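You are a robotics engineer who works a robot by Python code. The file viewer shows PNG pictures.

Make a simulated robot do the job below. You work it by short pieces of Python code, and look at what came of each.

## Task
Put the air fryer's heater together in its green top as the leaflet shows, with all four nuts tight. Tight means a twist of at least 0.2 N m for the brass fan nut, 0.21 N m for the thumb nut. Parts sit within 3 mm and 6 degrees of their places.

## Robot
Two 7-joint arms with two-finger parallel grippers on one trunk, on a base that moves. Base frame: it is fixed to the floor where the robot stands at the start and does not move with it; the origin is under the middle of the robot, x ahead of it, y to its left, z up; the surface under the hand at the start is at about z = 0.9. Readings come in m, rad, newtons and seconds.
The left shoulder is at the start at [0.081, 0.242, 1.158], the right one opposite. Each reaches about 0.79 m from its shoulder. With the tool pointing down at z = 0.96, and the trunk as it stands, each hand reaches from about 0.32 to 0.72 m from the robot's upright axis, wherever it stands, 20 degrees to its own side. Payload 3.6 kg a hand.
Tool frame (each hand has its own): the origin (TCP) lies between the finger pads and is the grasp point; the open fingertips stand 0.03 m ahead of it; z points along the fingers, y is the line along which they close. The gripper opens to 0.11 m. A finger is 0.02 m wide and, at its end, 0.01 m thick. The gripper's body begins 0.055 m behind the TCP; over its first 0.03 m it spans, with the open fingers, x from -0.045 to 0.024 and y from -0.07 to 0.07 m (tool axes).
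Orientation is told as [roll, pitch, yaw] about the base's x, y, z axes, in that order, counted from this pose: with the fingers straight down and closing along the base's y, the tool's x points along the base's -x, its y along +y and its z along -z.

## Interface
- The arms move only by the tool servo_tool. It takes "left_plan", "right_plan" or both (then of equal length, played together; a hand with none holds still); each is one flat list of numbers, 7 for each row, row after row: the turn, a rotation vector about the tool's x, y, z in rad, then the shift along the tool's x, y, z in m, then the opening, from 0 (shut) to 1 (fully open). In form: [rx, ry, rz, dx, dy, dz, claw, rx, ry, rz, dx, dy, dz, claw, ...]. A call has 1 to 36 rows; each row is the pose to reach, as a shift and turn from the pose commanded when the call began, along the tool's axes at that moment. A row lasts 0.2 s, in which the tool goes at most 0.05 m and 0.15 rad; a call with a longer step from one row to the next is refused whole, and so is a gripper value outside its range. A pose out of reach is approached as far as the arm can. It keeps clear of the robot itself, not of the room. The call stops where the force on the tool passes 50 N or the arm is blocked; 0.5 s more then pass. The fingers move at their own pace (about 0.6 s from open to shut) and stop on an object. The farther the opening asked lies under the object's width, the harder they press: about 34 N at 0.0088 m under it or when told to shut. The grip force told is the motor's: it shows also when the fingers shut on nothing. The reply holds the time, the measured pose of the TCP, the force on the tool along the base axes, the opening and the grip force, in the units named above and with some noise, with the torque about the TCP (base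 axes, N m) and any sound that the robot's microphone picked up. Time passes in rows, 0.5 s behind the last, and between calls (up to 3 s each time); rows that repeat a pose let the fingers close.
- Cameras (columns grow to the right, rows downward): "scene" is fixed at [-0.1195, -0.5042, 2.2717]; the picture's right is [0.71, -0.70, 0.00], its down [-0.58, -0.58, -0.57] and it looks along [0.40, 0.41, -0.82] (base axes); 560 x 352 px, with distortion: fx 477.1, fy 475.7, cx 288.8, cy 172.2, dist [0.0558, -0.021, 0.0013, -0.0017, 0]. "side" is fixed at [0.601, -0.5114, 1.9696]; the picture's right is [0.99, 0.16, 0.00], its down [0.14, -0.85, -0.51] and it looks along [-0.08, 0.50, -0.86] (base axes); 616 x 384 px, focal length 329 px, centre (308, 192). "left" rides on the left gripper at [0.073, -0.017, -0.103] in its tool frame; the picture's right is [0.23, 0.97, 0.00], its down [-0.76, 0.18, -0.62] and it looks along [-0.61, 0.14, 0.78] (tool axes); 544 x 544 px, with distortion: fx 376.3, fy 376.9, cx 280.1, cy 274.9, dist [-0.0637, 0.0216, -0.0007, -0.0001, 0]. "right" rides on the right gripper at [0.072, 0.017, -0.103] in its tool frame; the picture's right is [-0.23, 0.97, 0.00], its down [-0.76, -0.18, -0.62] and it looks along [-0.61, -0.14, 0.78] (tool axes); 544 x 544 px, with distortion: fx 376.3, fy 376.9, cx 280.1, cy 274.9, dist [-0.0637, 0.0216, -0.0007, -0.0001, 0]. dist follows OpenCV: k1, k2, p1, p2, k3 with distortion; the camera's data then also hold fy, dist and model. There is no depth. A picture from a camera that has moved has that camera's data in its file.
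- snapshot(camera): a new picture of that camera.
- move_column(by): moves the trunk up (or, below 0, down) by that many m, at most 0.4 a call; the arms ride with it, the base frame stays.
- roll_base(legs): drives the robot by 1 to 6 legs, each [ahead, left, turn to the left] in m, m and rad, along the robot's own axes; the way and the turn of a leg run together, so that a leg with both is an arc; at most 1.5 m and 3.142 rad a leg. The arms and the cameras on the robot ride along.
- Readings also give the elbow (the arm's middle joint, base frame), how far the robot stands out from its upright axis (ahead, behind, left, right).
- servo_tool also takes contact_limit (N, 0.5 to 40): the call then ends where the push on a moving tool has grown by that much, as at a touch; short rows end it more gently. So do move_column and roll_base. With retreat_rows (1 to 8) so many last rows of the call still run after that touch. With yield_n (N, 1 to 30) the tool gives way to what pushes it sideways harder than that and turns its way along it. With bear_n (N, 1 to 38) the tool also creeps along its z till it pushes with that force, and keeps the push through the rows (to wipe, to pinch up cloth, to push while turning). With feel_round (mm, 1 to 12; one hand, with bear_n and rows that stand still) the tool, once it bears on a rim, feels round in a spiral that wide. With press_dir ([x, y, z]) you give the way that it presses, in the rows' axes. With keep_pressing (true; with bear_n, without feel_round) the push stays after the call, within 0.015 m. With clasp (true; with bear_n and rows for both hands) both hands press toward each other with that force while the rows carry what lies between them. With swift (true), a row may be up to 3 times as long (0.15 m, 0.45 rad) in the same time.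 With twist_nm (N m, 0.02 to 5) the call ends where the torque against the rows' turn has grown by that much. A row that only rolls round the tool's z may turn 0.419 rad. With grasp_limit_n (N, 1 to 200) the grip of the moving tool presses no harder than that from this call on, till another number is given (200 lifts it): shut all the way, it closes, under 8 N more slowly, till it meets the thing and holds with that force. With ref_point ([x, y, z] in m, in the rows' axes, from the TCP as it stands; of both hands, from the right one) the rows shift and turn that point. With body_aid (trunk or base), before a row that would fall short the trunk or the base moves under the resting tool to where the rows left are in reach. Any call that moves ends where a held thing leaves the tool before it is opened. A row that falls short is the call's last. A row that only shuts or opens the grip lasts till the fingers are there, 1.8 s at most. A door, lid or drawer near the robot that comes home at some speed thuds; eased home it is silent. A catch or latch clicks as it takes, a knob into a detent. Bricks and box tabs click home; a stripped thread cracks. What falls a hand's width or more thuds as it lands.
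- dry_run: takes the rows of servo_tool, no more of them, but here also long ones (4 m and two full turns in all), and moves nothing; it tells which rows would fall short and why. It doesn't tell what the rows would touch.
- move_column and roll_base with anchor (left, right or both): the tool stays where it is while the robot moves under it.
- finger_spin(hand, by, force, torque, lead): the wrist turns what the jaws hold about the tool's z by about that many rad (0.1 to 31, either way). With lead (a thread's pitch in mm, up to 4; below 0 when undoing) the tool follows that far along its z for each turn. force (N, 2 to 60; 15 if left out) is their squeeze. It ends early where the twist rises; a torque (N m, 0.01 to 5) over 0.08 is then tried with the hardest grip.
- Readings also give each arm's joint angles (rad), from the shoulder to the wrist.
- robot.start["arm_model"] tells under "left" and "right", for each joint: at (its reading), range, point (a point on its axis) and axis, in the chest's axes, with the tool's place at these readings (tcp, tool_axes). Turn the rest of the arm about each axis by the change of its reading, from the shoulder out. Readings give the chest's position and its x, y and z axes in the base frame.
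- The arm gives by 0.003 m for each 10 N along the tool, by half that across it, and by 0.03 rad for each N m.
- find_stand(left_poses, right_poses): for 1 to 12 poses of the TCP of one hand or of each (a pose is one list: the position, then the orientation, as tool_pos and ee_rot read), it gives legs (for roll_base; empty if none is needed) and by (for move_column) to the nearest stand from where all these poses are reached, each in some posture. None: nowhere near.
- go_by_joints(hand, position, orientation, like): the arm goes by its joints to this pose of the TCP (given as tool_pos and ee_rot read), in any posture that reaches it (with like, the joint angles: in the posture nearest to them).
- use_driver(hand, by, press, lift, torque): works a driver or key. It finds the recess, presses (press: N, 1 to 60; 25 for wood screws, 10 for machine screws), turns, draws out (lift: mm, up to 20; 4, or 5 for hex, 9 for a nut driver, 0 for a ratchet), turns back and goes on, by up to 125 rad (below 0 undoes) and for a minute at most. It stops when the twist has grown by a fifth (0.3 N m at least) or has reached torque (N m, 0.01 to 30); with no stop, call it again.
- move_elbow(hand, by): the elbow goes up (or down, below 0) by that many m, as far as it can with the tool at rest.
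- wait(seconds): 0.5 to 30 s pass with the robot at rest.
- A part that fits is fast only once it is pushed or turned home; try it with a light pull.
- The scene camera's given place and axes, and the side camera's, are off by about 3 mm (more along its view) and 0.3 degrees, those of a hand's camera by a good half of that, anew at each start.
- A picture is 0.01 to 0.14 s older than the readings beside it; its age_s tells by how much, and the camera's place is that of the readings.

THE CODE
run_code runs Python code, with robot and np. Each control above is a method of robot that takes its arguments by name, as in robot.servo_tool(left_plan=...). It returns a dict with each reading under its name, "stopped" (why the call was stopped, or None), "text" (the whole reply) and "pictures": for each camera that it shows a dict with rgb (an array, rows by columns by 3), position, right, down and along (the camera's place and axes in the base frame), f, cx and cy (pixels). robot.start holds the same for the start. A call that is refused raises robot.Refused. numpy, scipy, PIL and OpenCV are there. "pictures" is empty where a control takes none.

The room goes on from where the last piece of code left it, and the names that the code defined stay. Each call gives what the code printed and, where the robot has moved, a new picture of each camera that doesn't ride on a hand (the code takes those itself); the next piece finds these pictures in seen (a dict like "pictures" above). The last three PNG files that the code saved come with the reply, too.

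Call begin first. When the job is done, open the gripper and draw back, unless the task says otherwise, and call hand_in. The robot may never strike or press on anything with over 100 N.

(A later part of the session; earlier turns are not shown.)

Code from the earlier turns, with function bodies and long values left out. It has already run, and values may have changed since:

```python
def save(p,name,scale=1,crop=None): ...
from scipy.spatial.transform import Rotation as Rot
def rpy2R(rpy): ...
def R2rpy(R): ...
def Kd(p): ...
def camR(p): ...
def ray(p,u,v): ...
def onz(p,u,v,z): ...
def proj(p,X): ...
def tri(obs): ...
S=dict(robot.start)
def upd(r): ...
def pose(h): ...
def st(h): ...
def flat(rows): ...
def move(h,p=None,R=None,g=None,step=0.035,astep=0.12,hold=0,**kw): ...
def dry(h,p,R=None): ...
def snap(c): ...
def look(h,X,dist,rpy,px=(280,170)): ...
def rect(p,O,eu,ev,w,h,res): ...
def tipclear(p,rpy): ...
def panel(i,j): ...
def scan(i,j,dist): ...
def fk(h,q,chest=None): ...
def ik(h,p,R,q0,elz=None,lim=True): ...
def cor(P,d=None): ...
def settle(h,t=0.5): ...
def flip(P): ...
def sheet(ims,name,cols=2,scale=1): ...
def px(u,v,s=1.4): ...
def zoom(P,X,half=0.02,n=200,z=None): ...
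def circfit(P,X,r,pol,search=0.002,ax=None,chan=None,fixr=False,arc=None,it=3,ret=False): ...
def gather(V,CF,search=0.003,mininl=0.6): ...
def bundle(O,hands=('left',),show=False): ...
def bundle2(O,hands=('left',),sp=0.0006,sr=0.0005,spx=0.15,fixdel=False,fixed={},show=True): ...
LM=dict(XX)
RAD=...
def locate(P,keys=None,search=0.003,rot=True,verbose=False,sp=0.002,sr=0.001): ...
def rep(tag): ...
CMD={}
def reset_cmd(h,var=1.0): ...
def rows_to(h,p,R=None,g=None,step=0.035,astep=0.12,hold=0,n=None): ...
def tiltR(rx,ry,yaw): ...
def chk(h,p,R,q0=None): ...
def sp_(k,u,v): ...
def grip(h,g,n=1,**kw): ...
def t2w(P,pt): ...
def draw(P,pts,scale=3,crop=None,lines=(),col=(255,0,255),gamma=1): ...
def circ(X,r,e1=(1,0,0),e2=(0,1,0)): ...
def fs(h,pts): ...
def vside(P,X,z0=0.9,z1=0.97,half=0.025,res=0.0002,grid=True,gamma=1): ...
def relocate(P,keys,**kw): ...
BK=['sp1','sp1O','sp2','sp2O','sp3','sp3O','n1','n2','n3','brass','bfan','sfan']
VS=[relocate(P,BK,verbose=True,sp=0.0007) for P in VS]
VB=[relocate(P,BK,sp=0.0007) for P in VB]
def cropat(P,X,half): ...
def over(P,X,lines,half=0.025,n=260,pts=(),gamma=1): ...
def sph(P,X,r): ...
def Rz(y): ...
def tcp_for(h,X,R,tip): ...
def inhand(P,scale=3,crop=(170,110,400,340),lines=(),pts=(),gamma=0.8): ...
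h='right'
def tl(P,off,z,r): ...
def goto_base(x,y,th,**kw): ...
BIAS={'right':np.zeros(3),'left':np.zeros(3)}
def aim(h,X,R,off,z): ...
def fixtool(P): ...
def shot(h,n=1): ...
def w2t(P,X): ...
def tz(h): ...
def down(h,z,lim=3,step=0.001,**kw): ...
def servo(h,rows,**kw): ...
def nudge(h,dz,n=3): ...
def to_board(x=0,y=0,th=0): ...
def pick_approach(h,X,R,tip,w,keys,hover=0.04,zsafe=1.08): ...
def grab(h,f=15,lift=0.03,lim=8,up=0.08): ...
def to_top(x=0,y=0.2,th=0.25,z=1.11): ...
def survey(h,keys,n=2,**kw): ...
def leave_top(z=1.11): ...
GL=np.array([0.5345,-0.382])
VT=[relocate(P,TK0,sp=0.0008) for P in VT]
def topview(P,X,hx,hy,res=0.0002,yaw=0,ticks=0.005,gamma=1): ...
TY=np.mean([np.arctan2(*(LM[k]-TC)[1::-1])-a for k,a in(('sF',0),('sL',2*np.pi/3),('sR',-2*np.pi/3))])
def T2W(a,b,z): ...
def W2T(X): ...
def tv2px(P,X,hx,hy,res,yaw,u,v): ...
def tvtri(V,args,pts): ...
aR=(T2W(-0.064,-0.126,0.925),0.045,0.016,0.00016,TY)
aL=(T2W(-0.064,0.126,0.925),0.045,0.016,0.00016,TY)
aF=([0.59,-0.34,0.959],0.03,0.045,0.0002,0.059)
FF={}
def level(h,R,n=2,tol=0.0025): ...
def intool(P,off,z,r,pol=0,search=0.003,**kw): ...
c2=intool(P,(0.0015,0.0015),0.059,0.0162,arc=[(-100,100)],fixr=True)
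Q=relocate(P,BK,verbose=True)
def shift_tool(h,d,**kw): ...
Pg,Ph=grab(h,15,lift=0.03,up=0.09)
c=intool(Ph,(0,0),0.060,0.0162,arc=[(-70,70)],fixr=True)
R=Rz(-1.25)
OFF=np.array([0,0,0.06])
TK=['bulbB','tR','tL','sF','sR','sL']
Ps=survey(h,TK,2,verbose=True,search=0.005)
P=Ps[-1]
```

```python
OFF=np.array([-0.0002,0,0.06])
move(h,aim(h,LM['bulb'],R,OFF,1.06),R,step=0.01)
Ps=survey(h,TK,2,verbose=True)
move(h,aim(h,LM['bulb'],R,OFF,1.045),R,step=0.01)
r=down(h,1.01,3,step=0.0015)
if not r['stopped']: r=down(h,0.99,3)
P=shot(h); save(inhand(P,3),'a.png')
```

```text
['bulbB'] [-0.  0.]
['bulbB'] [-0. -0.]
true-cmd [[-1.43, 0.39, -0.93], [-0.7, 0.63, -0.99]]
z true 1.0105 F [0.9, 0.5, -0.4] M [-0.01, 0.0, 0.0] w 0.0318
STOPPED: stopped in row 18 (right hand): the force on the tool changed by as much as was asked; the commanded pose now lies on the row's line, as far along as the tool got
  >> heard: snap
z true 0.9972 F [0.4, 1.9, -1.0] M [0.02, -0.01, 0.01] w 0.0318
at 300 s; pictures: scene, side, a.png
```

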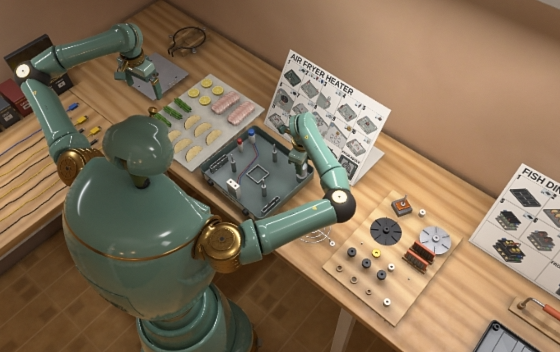

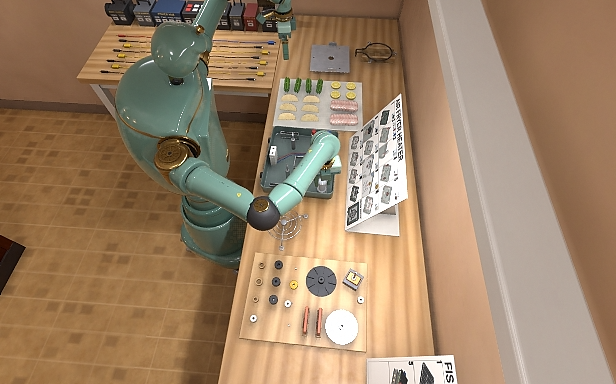

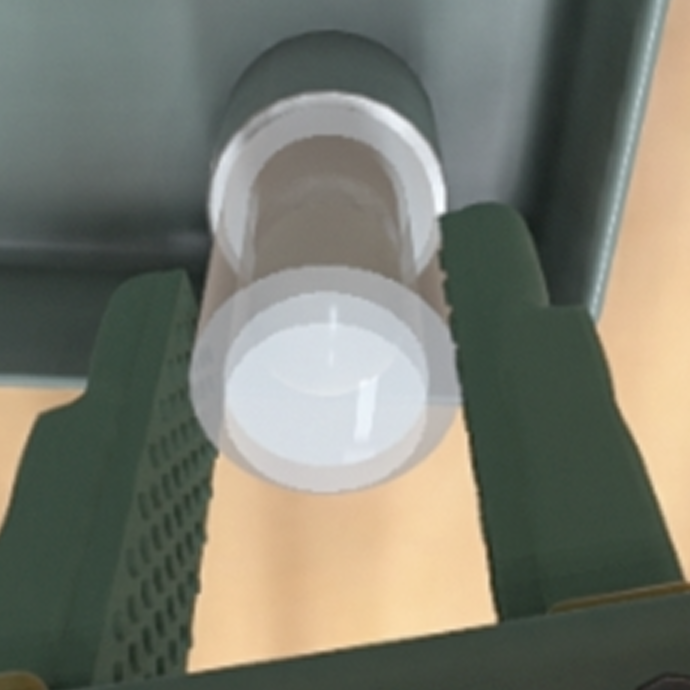

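```python
nudge(h,-0.002); nudge(h,-0.001); nudge(h,0.003)
grip(h,0.046/0.11,2); move(h,CMD[h][0]+[0,0,0.05],step=0.015); reset_cmd(h,0.5)
Pa=shot(h)
leave_top(1.12); to_board(0.02,-0.06,0)
F1=(FF['1L']+FF['1R'])/2; F2=(FF['2L']+FF['2R'])/2; fy=np.arctan2(*(FF['1L']-FF['1R'])[1::-1])-np.pi; print(F1,F2,fy)
R=Rz(fy)
Ps=pick_approach(h,F1,R,0.948,0.024,BK,hover=0.03,zsafe=1.09)
def box(P,c,hx,hy,z0,z1):
    a=[[c[0]+sx*hx,c[1]+sy*hy] for sx,sy in((1,1),(1,-1),(-1,-1),(-1,1),(1,1))]
    return [t2w(P,[[x,y,z] for x,y in a]) for z in(z0,z1)]+[t2w(P,[[x,y,z0],[x,y,z1]]) for x,y in a[:2]]
P=shot(h); sheet([inhand(Pa),inhand(P,crop=(170,50,400,340),lines=box(P,(0,0),0.035,0.0035,0.0118,0.066))],'a.png')
```

```text
nudge -0.002 z 0.9972 F [0.7, 2.6, 3.3] M [0.0, 0.03, -0.01] w 0.0318
nudge -0.001 z 0.9972 F [1.2, 1.8, 5.1] M [-0.07, 0.03, -0.01] w 0.0318
nudge 0.003 z 0.9972 F [-0.4, 1.4, -0.7] M [0.0, 0.0, -0.03] w 0.0318
base [0.0175, -0.0618, -0.002] None []
[ 0.5704 -0.3438  0.9662] [ 0.6104 -0.3414  0.9661] -1.5130071195879853
['sp1', 'sp1O', 'sp2', 'sp2O', 'n3', 'sfan'] [-0.05  0.07  0.01  0.08 -0.05  0.07 -0.   -0.    0.11 -0.19 -0.02 -0.02]
['sp1', 'sp1O', 'sp2', 'sp2O', 'n3', 'sfan'] [-0.05  0.01  0.14  0.12 -0.08  0.06 -0.08 -0.02  0.1  -0.19 -0.01  0.01]
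true-cmd [[1.92, -0.46, -0.48], [1.06, -0.44, -0.96]]
right p [ 0.5678 -0.3438  0.9769] rpy [ 0.001  0.    -1.514] F [-0.3, 0.6, 0.0] M [-0.02, -0.01, 0.02] w 0.0233 gf 0.1 stop None
at 317 s; pictures: scene, side, a.png
```

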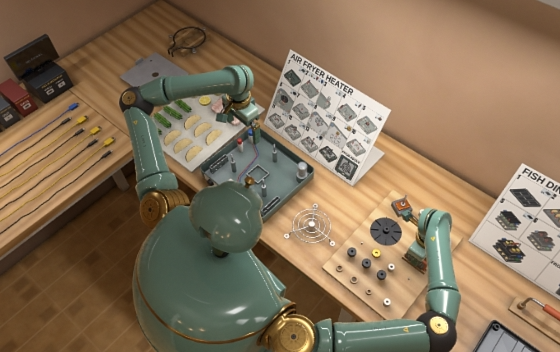

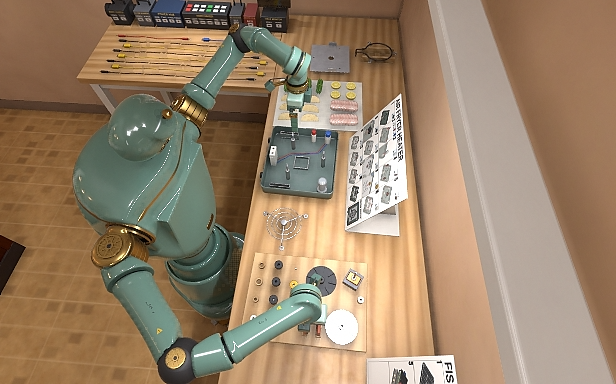

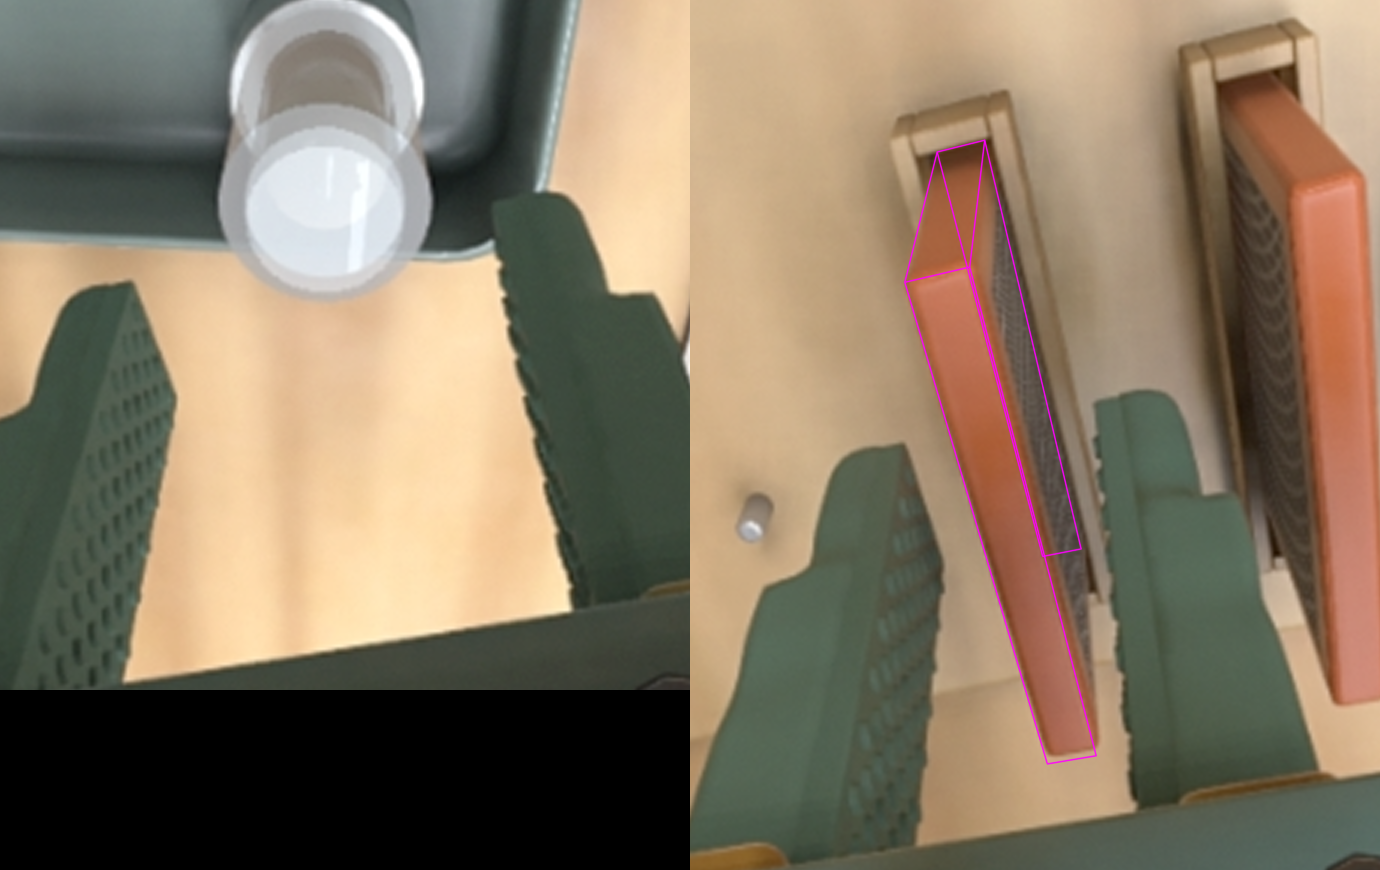

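```python
Pg,Ph=grab(h,25,lift=0.03,up=0.11)
to_top(-0.02,0.16,0.3,z=1.13)
SR=T2W(-0.0652,-0.1264,0.9346); SL=T2W(-0.0652,0.1264,0.9346)
R=Rz(TY); OFF=np.array([0.0005,0,0.066])
print(dry(h,aim(h,SR,R,OFF,1.11),R))
move(h,aim(h,SR,R,OFF,1.11),R); move(h,aim(h,SR,R,OFF,1.05),R); level(h,R); st(h); print(S['right_joint angles'])
TK=['tR','tL','sF','sR','sL']
Ps=survey(h,TK,2,verbose=True,search=0.005)
P=Ps[-1]
def slotl(X,hx=0.0357,hy=0.0045): a=W2T(X); return [np.array([T2W(a[0]+sx*hx,a[1]+sy*hy,a[2]) for sx,sy in((1,1),(1,-1),(-1,-1),(-1,1),(1,1))])]
sheet([inhand(Ph,4,crop=(190,0,370,340),lines=box(Ph,(0.0005,0),0.035,0.0035,0.0118,0.066)),inhand(P,4,crop=(190,0,370,340),lines=slotl(SR))],'a.png')
```

```text
right p [ 0.5677 -0.3439  0.9772] rpy [ 0.     0.    -1.514] F [0.3, 0.0, -0.3] M [0.01, -0.01, -0.02] w 0.007 gf 26.9 stop None
right p [ 0.5679 -0.344   1.0073] rpy [ 0.001  0.    -1.514] F [-0.5, 0.4, -0.1] M [0.0, -0.01, 0.0] w 0.007 gf 27.4 stop None
base [-0.0173, 0.1679, 0.301] None []
every row is in reach
rpy [-0.002, -0.002, 0.045]
right p [0.3939 0.1086 1.0508] rpy [-0.002 -0.002  0.045] F [0.0, 0.3, -0.8] M [-0.02, -0.01, 0.0] w 0.007 gf 27.6 stop None
[1.963, 0.838, -1.628, 2.232, -1.981, 1.911, -2.112]
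['sR'] [-0. -0.]
['sR'] [-0. -0.]
true-cmd [[-1.68, -1.22, 0.56], [-2.25, -0.81, 0.1]]
at 331 s; pictures: scene, side, a.png
```

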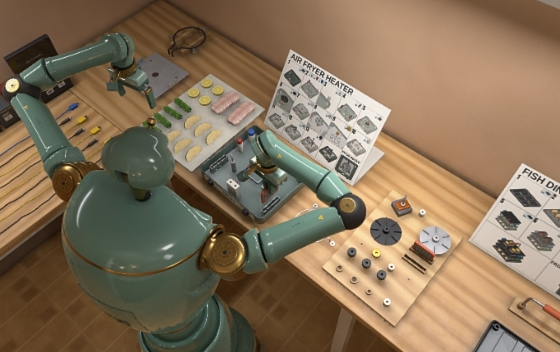

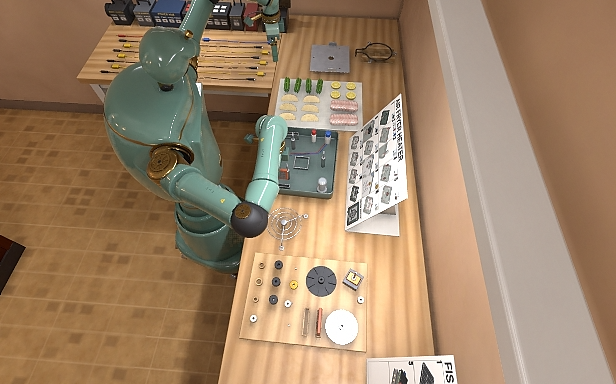

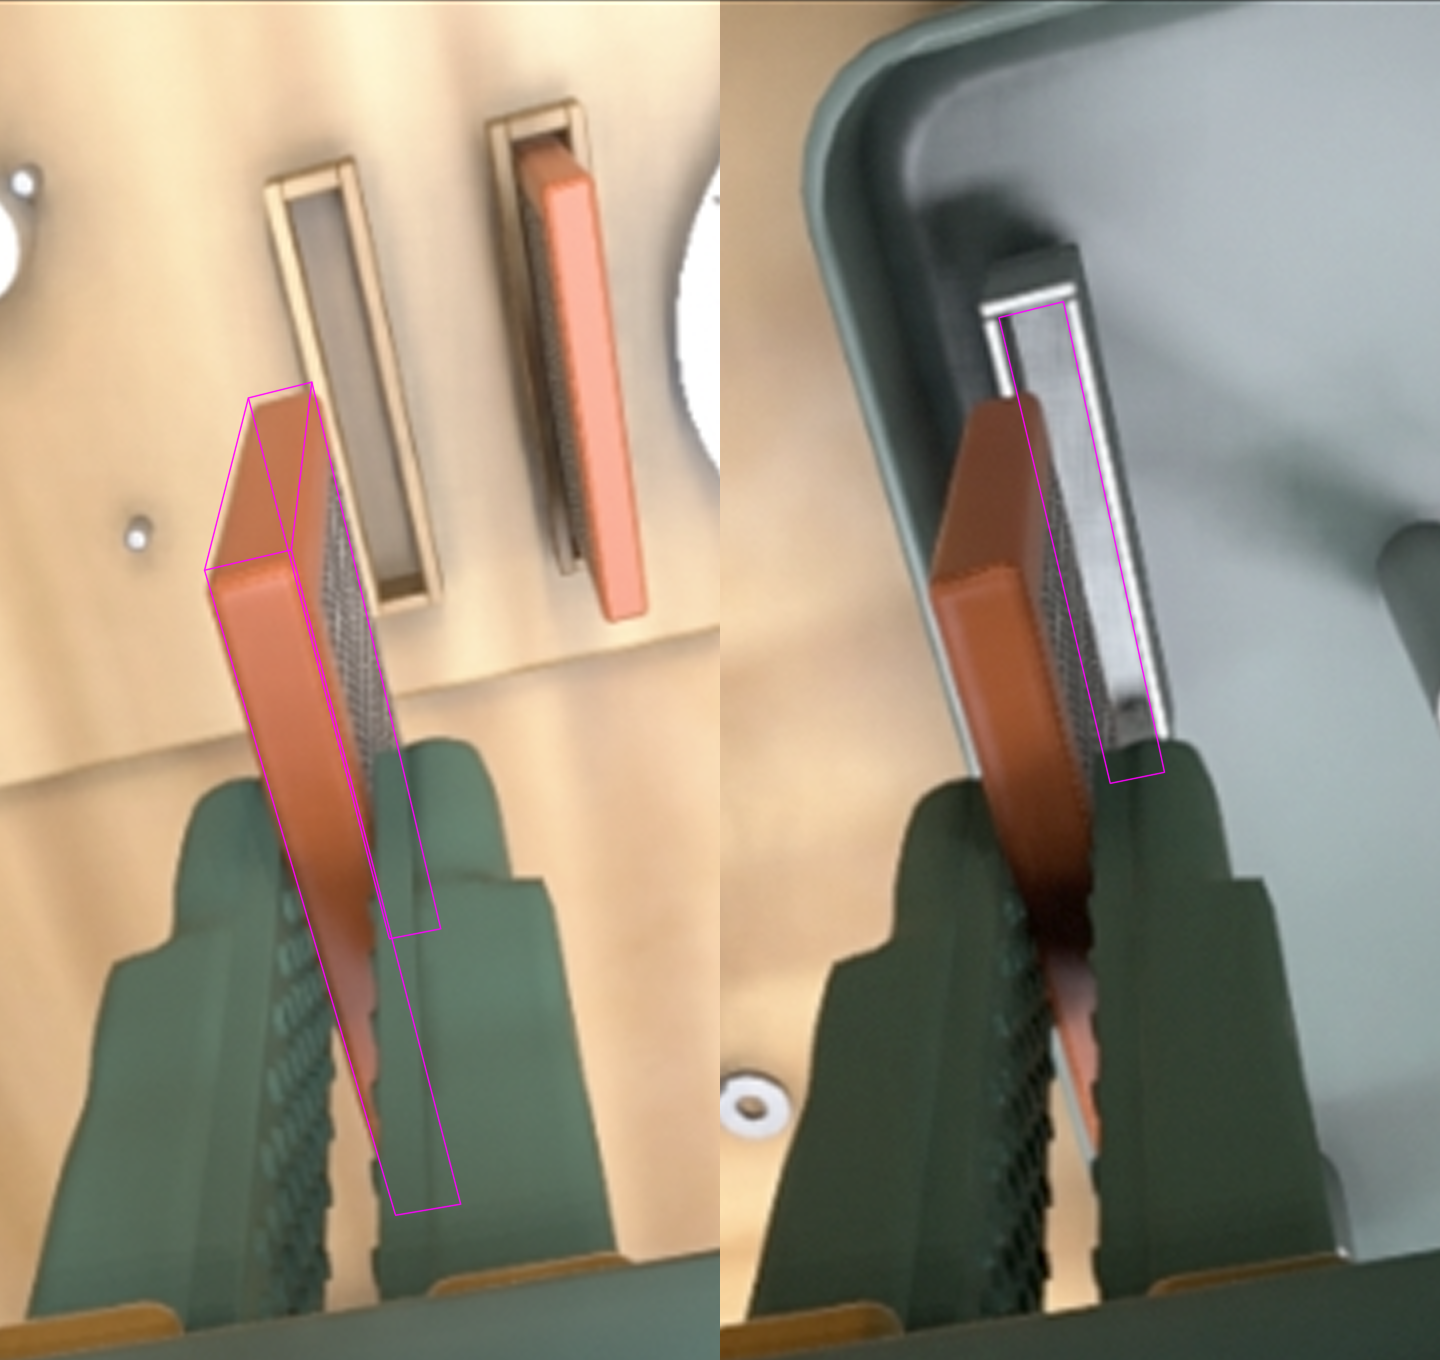

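```python
OFF=np.array([0.0,0.0001,0.066])
move(h,aim(h,SR,R,OFF,1.02),R,step=0.01)
Ps=survey(h,TK,2,verbose=True)
move(h,aim(h,SR,R,OFF,1.005),R,step=0.005)
P1=shot(h)
r=down(h,0.972,3)
P=shot(h); sheet([inhand(P1,4,crop=(190,40,370,220)),inhand(P,4,crop=(190,40,370,220))],'a.png')
```

```text
['sR'] [ 0. -0.]
['sR'] [-0. -0.]
true-cmd [[-1.82, -0.36, 0.48], [-2.43, -1.47, 0.46]]
STOPPED: stopped in row 4 (right hand): the force on the tool changed by as much as was asked; the commanded pose now lies on the row's line, as far along as the tool got
z true 1.0034 F [-1.8, -0.2, 0.8] M [0.03, 0.08, -0.01] w 0.007
at 336 s; pictures: scene, side, a.png
```

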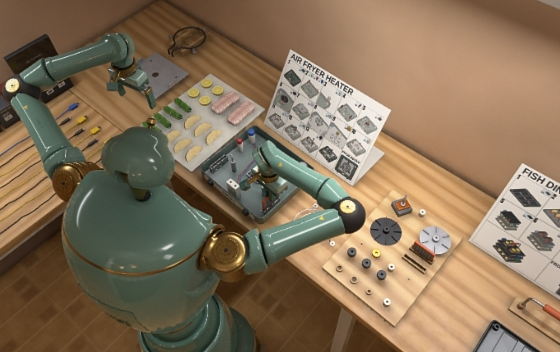

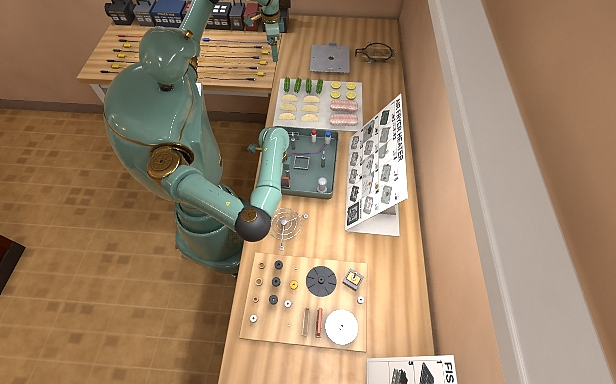

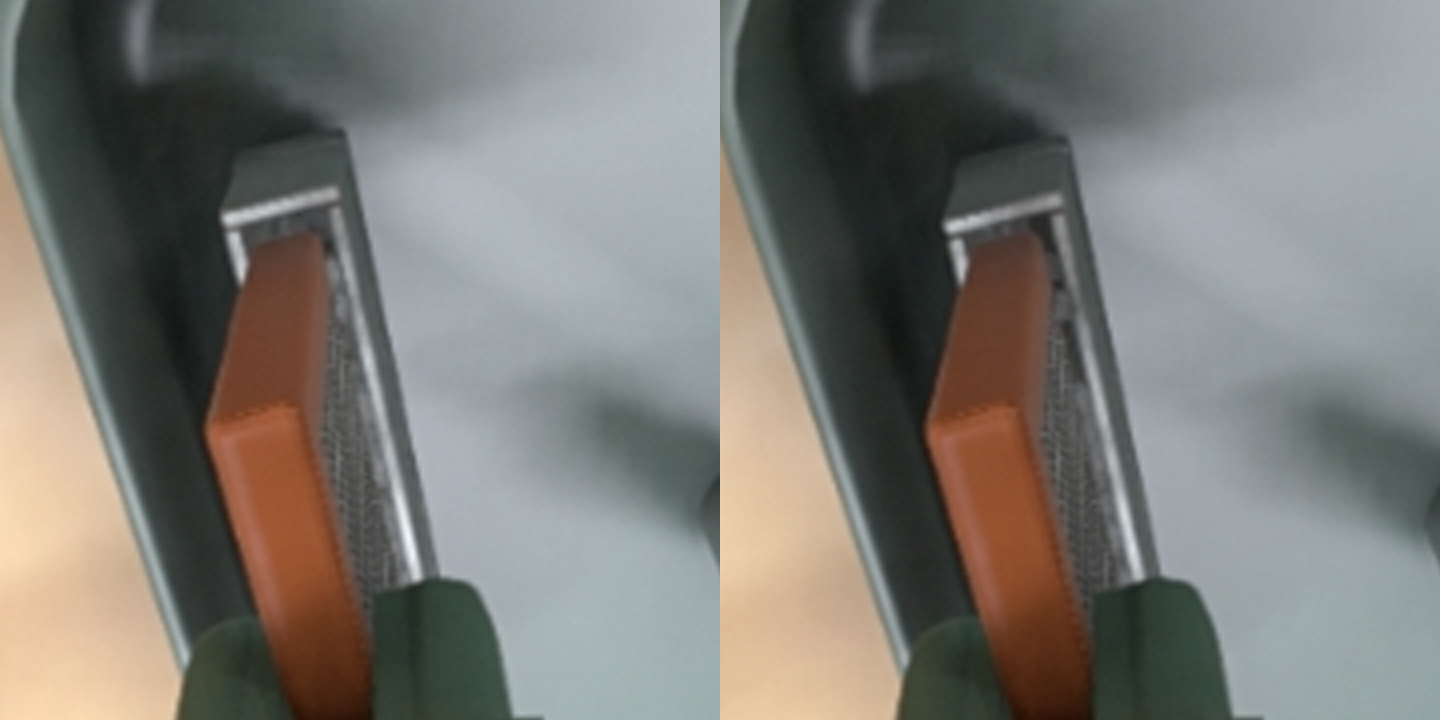

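```python
shift_tool(h,[0.001,0.0007,-0.002])
P1=shot(h)
r=down(h,0.974,3)
P=shot(h); sheet([inhand(P1,4,crop=(190,40,370,220)),inhand(P,4,crop=(190,40,370,220))],'a.png')
```

```text
STOPPED: stopped in row 25 (right hand): the force on the tool changed by as much as was asked; the commanded pose now lies on the row's line, as far along as the tool got
z true 0.9826 F [0.7, 0.5, 1.5] M [0.0, -0.05, 0.02] w 0.007
at 342 s; pictures: scene, side, a.png
```

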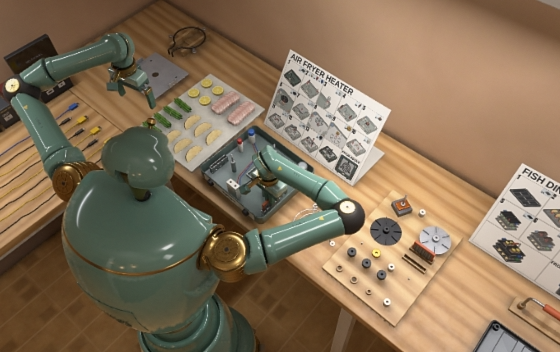

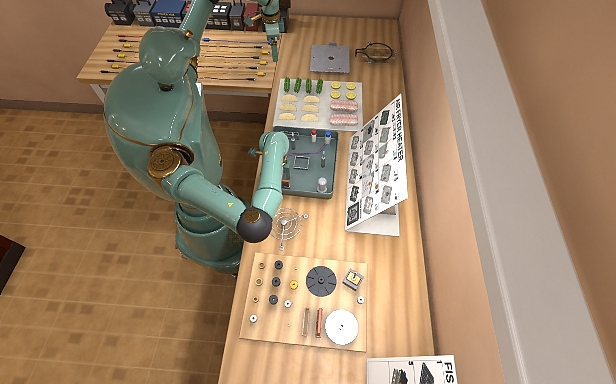

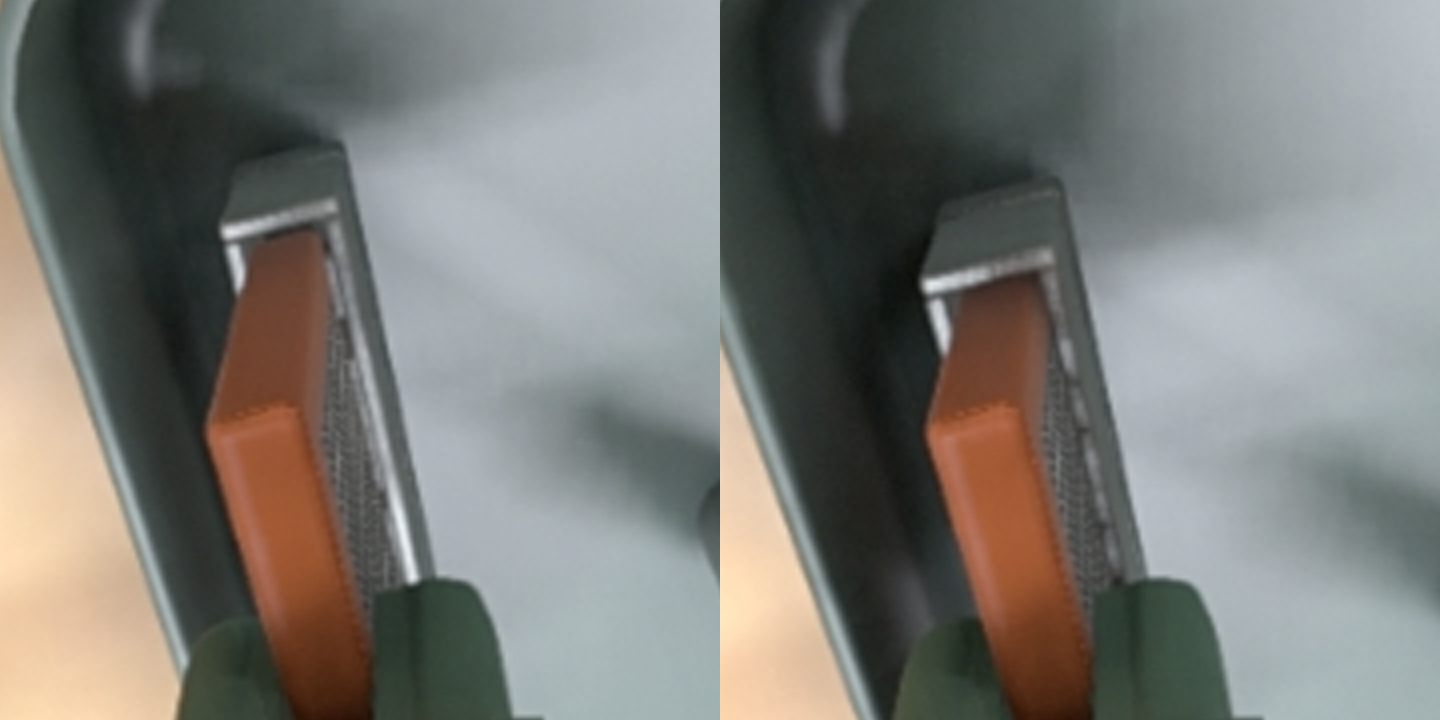

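```python
def press(h,fmax=12,nmax=10,dz=0.001):
    tot=0
    for k in range(nmax):
        move(h,CMD[h][0]+[0,0,-dz],hold=2); CMD[h][2]=0; tot+=dz; F=S[h+'_contact_force']; print('press',round(tot*1000,1),'z',round(tz(h),4),'F',F,'M',S[h+'_moment'])
        if F[2]>fmax: break
    return tot
def unload(h):
    for k in range(3):
        F=np.array(S[h+'_contact_force'])
        if abs(F[2])<1.5: break
        move(h,CMD[h][0]+[0,0,F[2]*0.00035],hold=3); CMD[h][2]=0
    print('unloaded',S[h+'_contact_force'],round(tz(h),4))
CMD[h][2]=0
press(h,11); unload(h); nudge(h,0.0015)
```

```text
press 1.0 z 0.9826 F [0.3, -0.4, 1.9] M [0.04, -0.06, -0.03]
press 2.0 z 0.9825 F [0.3, -1.2, 3.5] M [-0.08, -0.04, -0.01]
press 3.0 z 0.9825 F [-0.9, -1.3, 7.5] M [-0.02, -0.02, -0.04]
press 4.0 z 0.9825 F [-0.8, -1.7, 8.6] M [-0.06, -0.01, -0.04]
press 5.0 z 0.9825 F [-0.8, -1.4, 12.4] M [-0.08, -0.02, -0.05]
unloaded [-0.9, -0.8, 1.4] 0.9826
nudge 0.0015 z 0.9833 F [0.2, 0.7, -0.2] M [-0.01, 0.02, 0.01] w 0.007
at 348 s; pictures: scene, side
```

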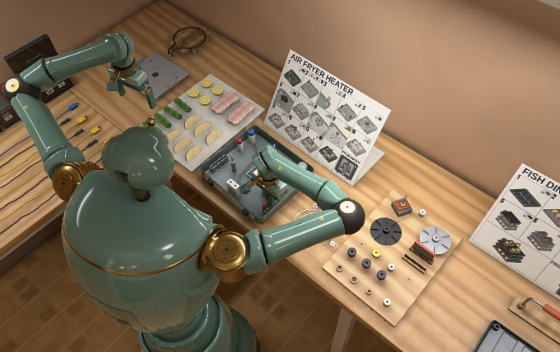

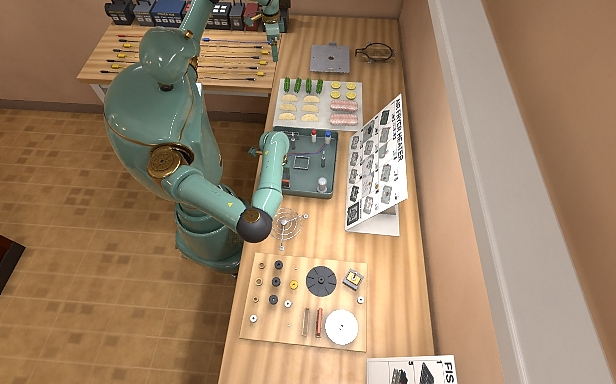

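```python
nudge(h,-0.0017)
grip(h,0.02/0.11,2); move(h,CMD[h][0]+[0,0,0.04],step=0.015); reset_cmd(h,0.5)
Pa=shot(h)
leave_top(1.12); to_board(0.03,-0.08,0)
R=Rz(fy)
Ps=pick_approach(h,F2,R,0.948,0.024,BK,hover=0.03,zsafe=1.09)
P=shot(h); sheet([inhand(Pa,crop=(170,0,400,290)),inhand(P,crop=(170,50,400,340),lines=box(P,(0,0),0.035,0.0035,0.0118,0.066))],'a.png')
```

```text
nudge -0.0017 z 0.9838 F [0.2, -0.4, 0.4] M [-0.01, -0.03, -0.04] w 0.007
base [0.0299, -0.0801, -0.001] None []
['sp2', 'sp2O', 'sfan'] [ 0.02 -0.01 -0.04  0.02  0.03  0.01]
['sp2', 'sp2O', 'sfan'] [-0.02 -0.01 -0.01  0.02  0.03  0.01]
true-cmd [[2.51, -0.06, 0.97], [1.51, -0.63, 1.1]]
right p [ 0.6081 -0.3418  0.9773] rpy [ 0.    -0.002 -1.507] F [0.2, 0.3, -0.5] M [-0.02, 0.01, 0.01] w 0.0237 gf 0.0 stop None
at 364 s; pictures: scene, side, a.png
```

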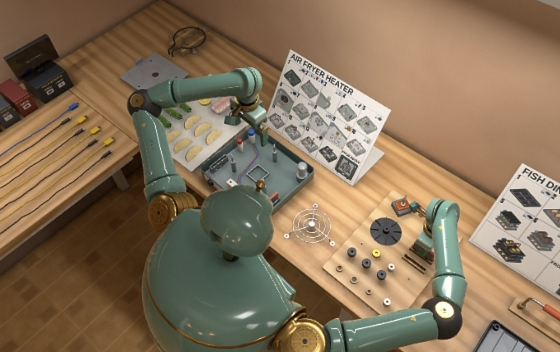

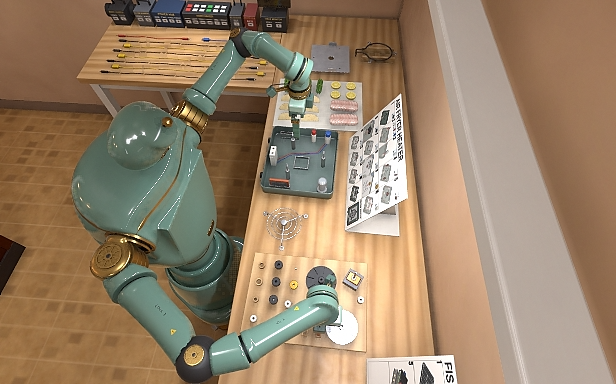

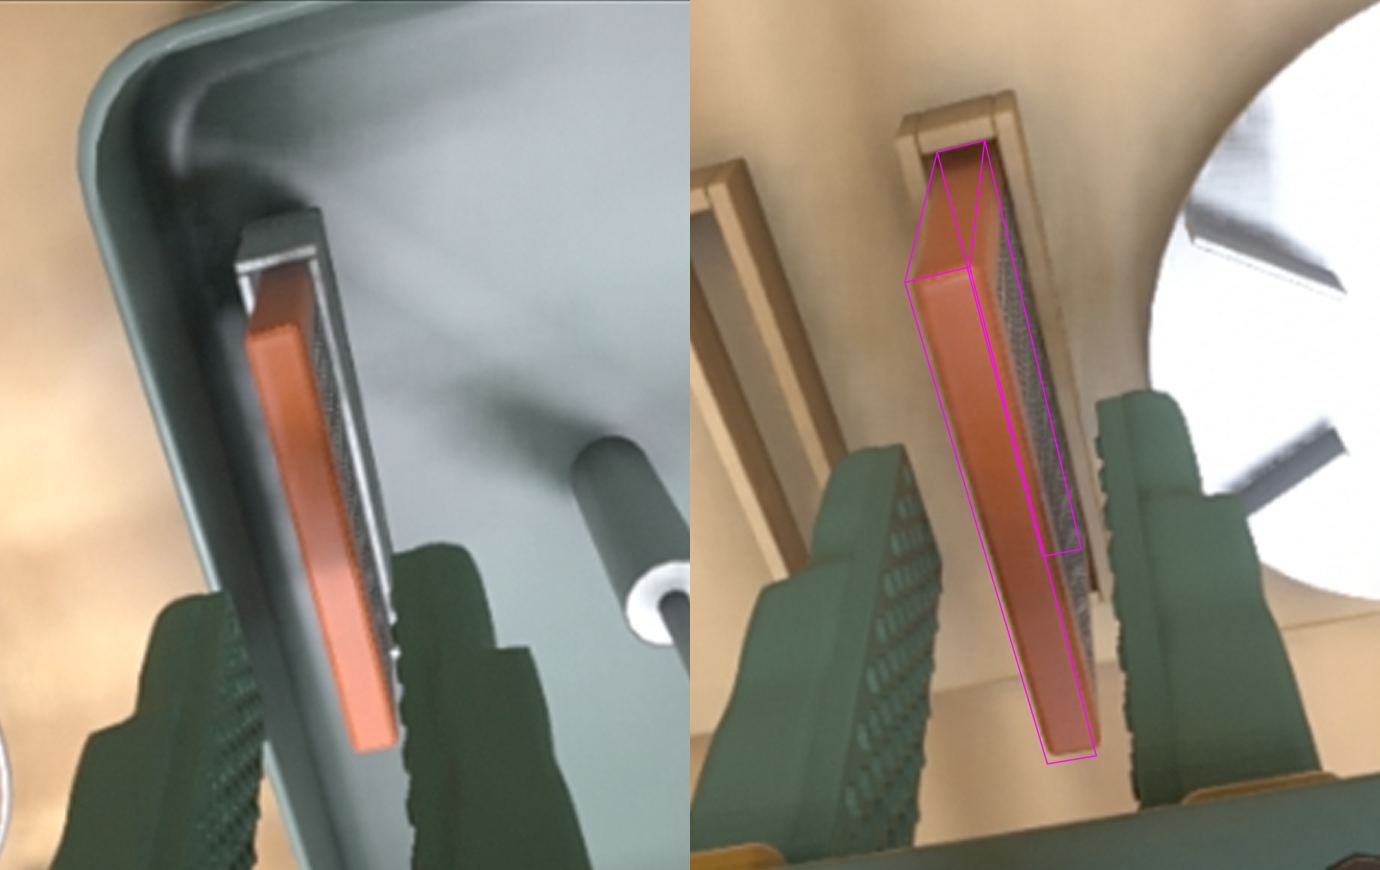

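```python
shift_tool(h,[0,0.0007,0])
Pg,Ph=grab(h,25,lift=0.03,up=0.11)
to_top(-0.03,0.24,0.35,z=1.13)
R=Rz(TY); OFF=np.array([-0.0005,0,0.068])
print(dry(h,aim(h,SL,R,OFF,1.12),R))
move(h,aim(h,SL,R,OFF,1.12),R); move(h,aim(h,SL,R,OFF,1.05),R); level(h,R); st(h); print(S['right_joint angles'])
Ps=survey(h,TK,2,verbose=True,search=0.005)
move(h,aim(h,SL,R,OFF,1.02),R,step=0.01)
Ps=survey(h,TK,1,verbose=True)
move(h,aim(h,SL,R,OFF,1.0065),R,step=0.005)
P1=relocate(shot(h),TK,sp=np.array([0.002,0.002,0.0005]))
sheet([inhand(Ph,4,crop=(190,40,370,220),lines=box(Ph,(0.0005,0),0.035,0.0035,0.0118,0.066)),inhand(P1,4,crop=(190,40,370,220),lines=slotl(SL))],'a.png')
```

```text
right p [ 0.6093 -0.3424  0.9777] rpy [-0.002 -0.002 -1.507] F [0.2, -0.4, -0.1] M [-0.04, 0.01, 0.02] w 0.0069 gf 29.2 stop None
right p [ 0.6093 -0.3414  1.0075] rpy [-0.002 -0.002 -1.507] F [-0.1, 0.0, 0.8] M [0.0, 0.03, 0.04] w 0.0069 gf 29.2 stop None
base [-0.0293, 0.242, 0.356] None []
every row is in reach
rpy [0.007, -0.001, 0.044]
right p [0.3824 0.3611 1.0483] rpy [ 0.007 -0.001  0.044] F [-0.4, -0.3, -0.5] M [0.0, -0.01, 0.04] w 0.0069 gf 28.8 stop None
[1.944, 0.325, -1.621, 1.812, -1.957, 1.859, -1.946]
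['tL', 'sL'] [ 0.04  0.04 -0.04 -0.08]
['tL', 'sL'] [ 0.01  0.11 -0.01 -0.17]
true-cmd [[-1.74, -0.14, -1.66], [-1.25, 0.2, -1.01]]
['sL'] [ 0. -0.]
true-cmd [[-2.0, 0.45, -1.29]]
at 382 s; pictures: scene, side, a.png
```

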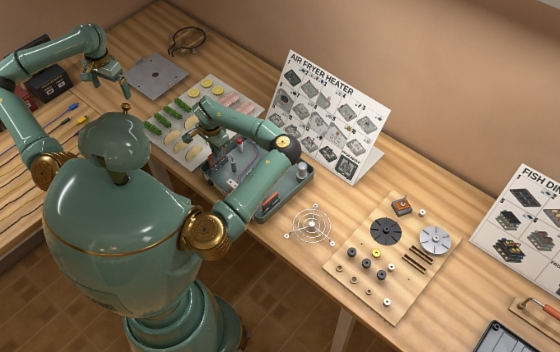

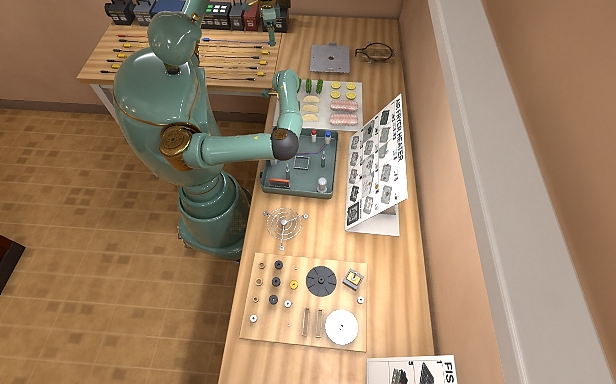

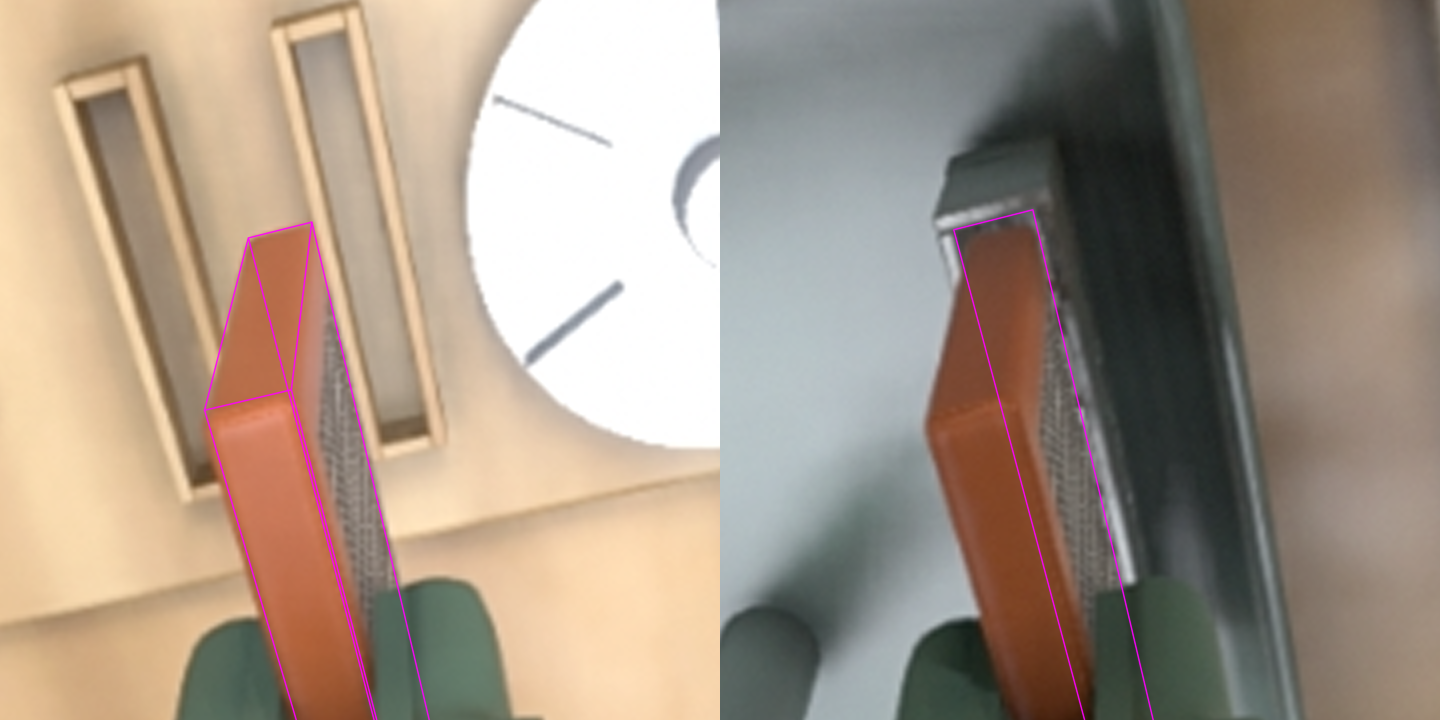

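```python
shift_tool(h,[0.0,-0.0005,0.001])
r=down(h,0.974,3)
P=shot(h); save(inhand(P,4,crop=(190,40,370,220)),'a.png')
if tz(h)<0.987:
    CMD[h][2]=0; press(h,7); unload(h)
```

```text
STOPPED: stopped in row 28 (right hand): the force on the tool changed by as much as was asked; the commanded pose now lies on the row's line, as far along as the tool got
z true 0.9797 F [0.9, 0.6, -0.1] M [0.0, -0.1, 0.01] w 0.0069
press 1.0 z 0.9797 F [2.0, -0.7, 1.1] M [0.03, -0.1, -0.01]
press 2.0 z 0.9799 F [0.8, -0.9, 3.8] M [-0.05, -0.07, -0.02]
press 3.0 z 0.9799 F [1.8, 0.0, 6.5] M [-0.02, -0.09, -0.01]
press 4.0 z 0.9799 F [-0.2, 0.0, 8.5] M [-0.08, -0.07, -0.01]
unloaded [1.3, 0.7, 0.9] 0.98
at 392 s; pictures: scene, side, a.png
```

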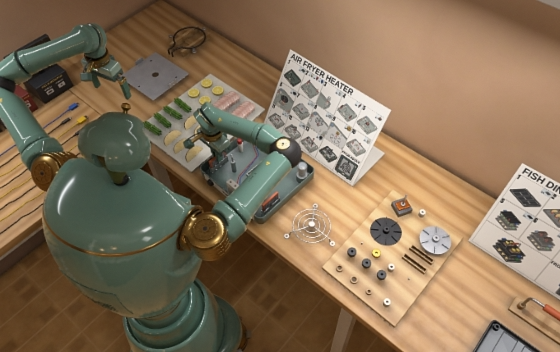

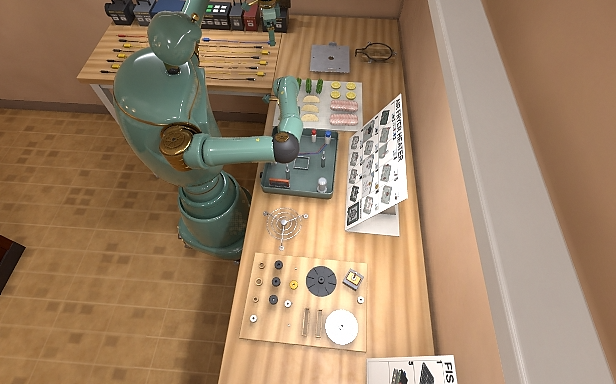

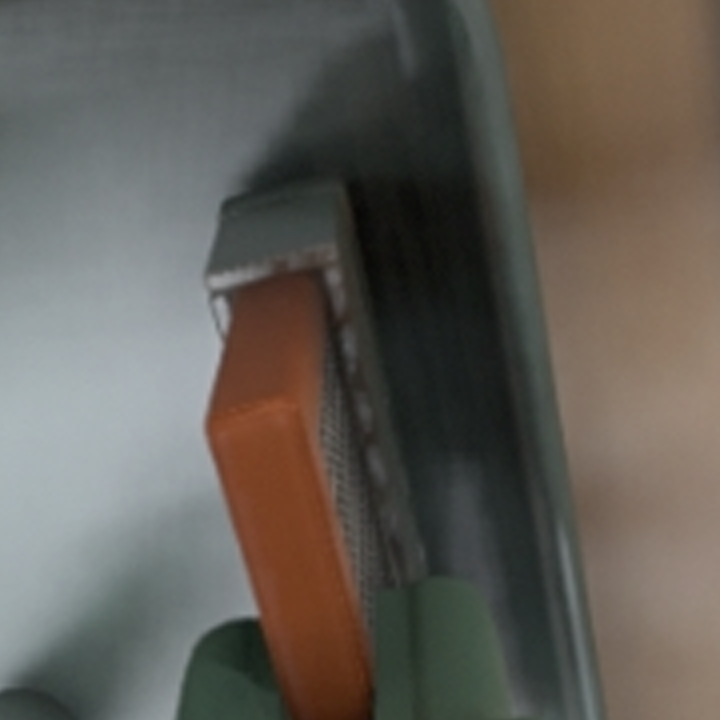

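```python
grip(h,0.02/0.11,2); move(h,CMD[h][0]+[0,0,0.04],step=0.015); reset_cmd(h,0.5)
move(h,[0.42,0.33,1.12]); move(h,[0.44,0.2,1.09],Rz(-0.3)); settle(h)
Pm=relocate(shot(h,2),TK+['bulbB'],verbose=True,sp=0.001)
leave_top(1.12)
VM=[VB[2],VB[3],VB[10],VB[11],VS[1],VB[9]]
aM=([0.701,-0.194,0.932],0.045,0.045,0.0002,0)
sheet([topview(P,*aM) for P in VM],'a.png',3)
aS=(T2W(0,0,0.918),0.036,0.036,0.00016,TY)
sheet([topview(P,*aS) for P in (VT[0],VT[1],VT[2],VT[5],VT[6],Pm)],'b.png',3)
```

```text
['sF', 'sR'] [ 0.02 -0.06 -0.02  0.06]
at 400 s; pictures: scene, side, a.png, b.png
```

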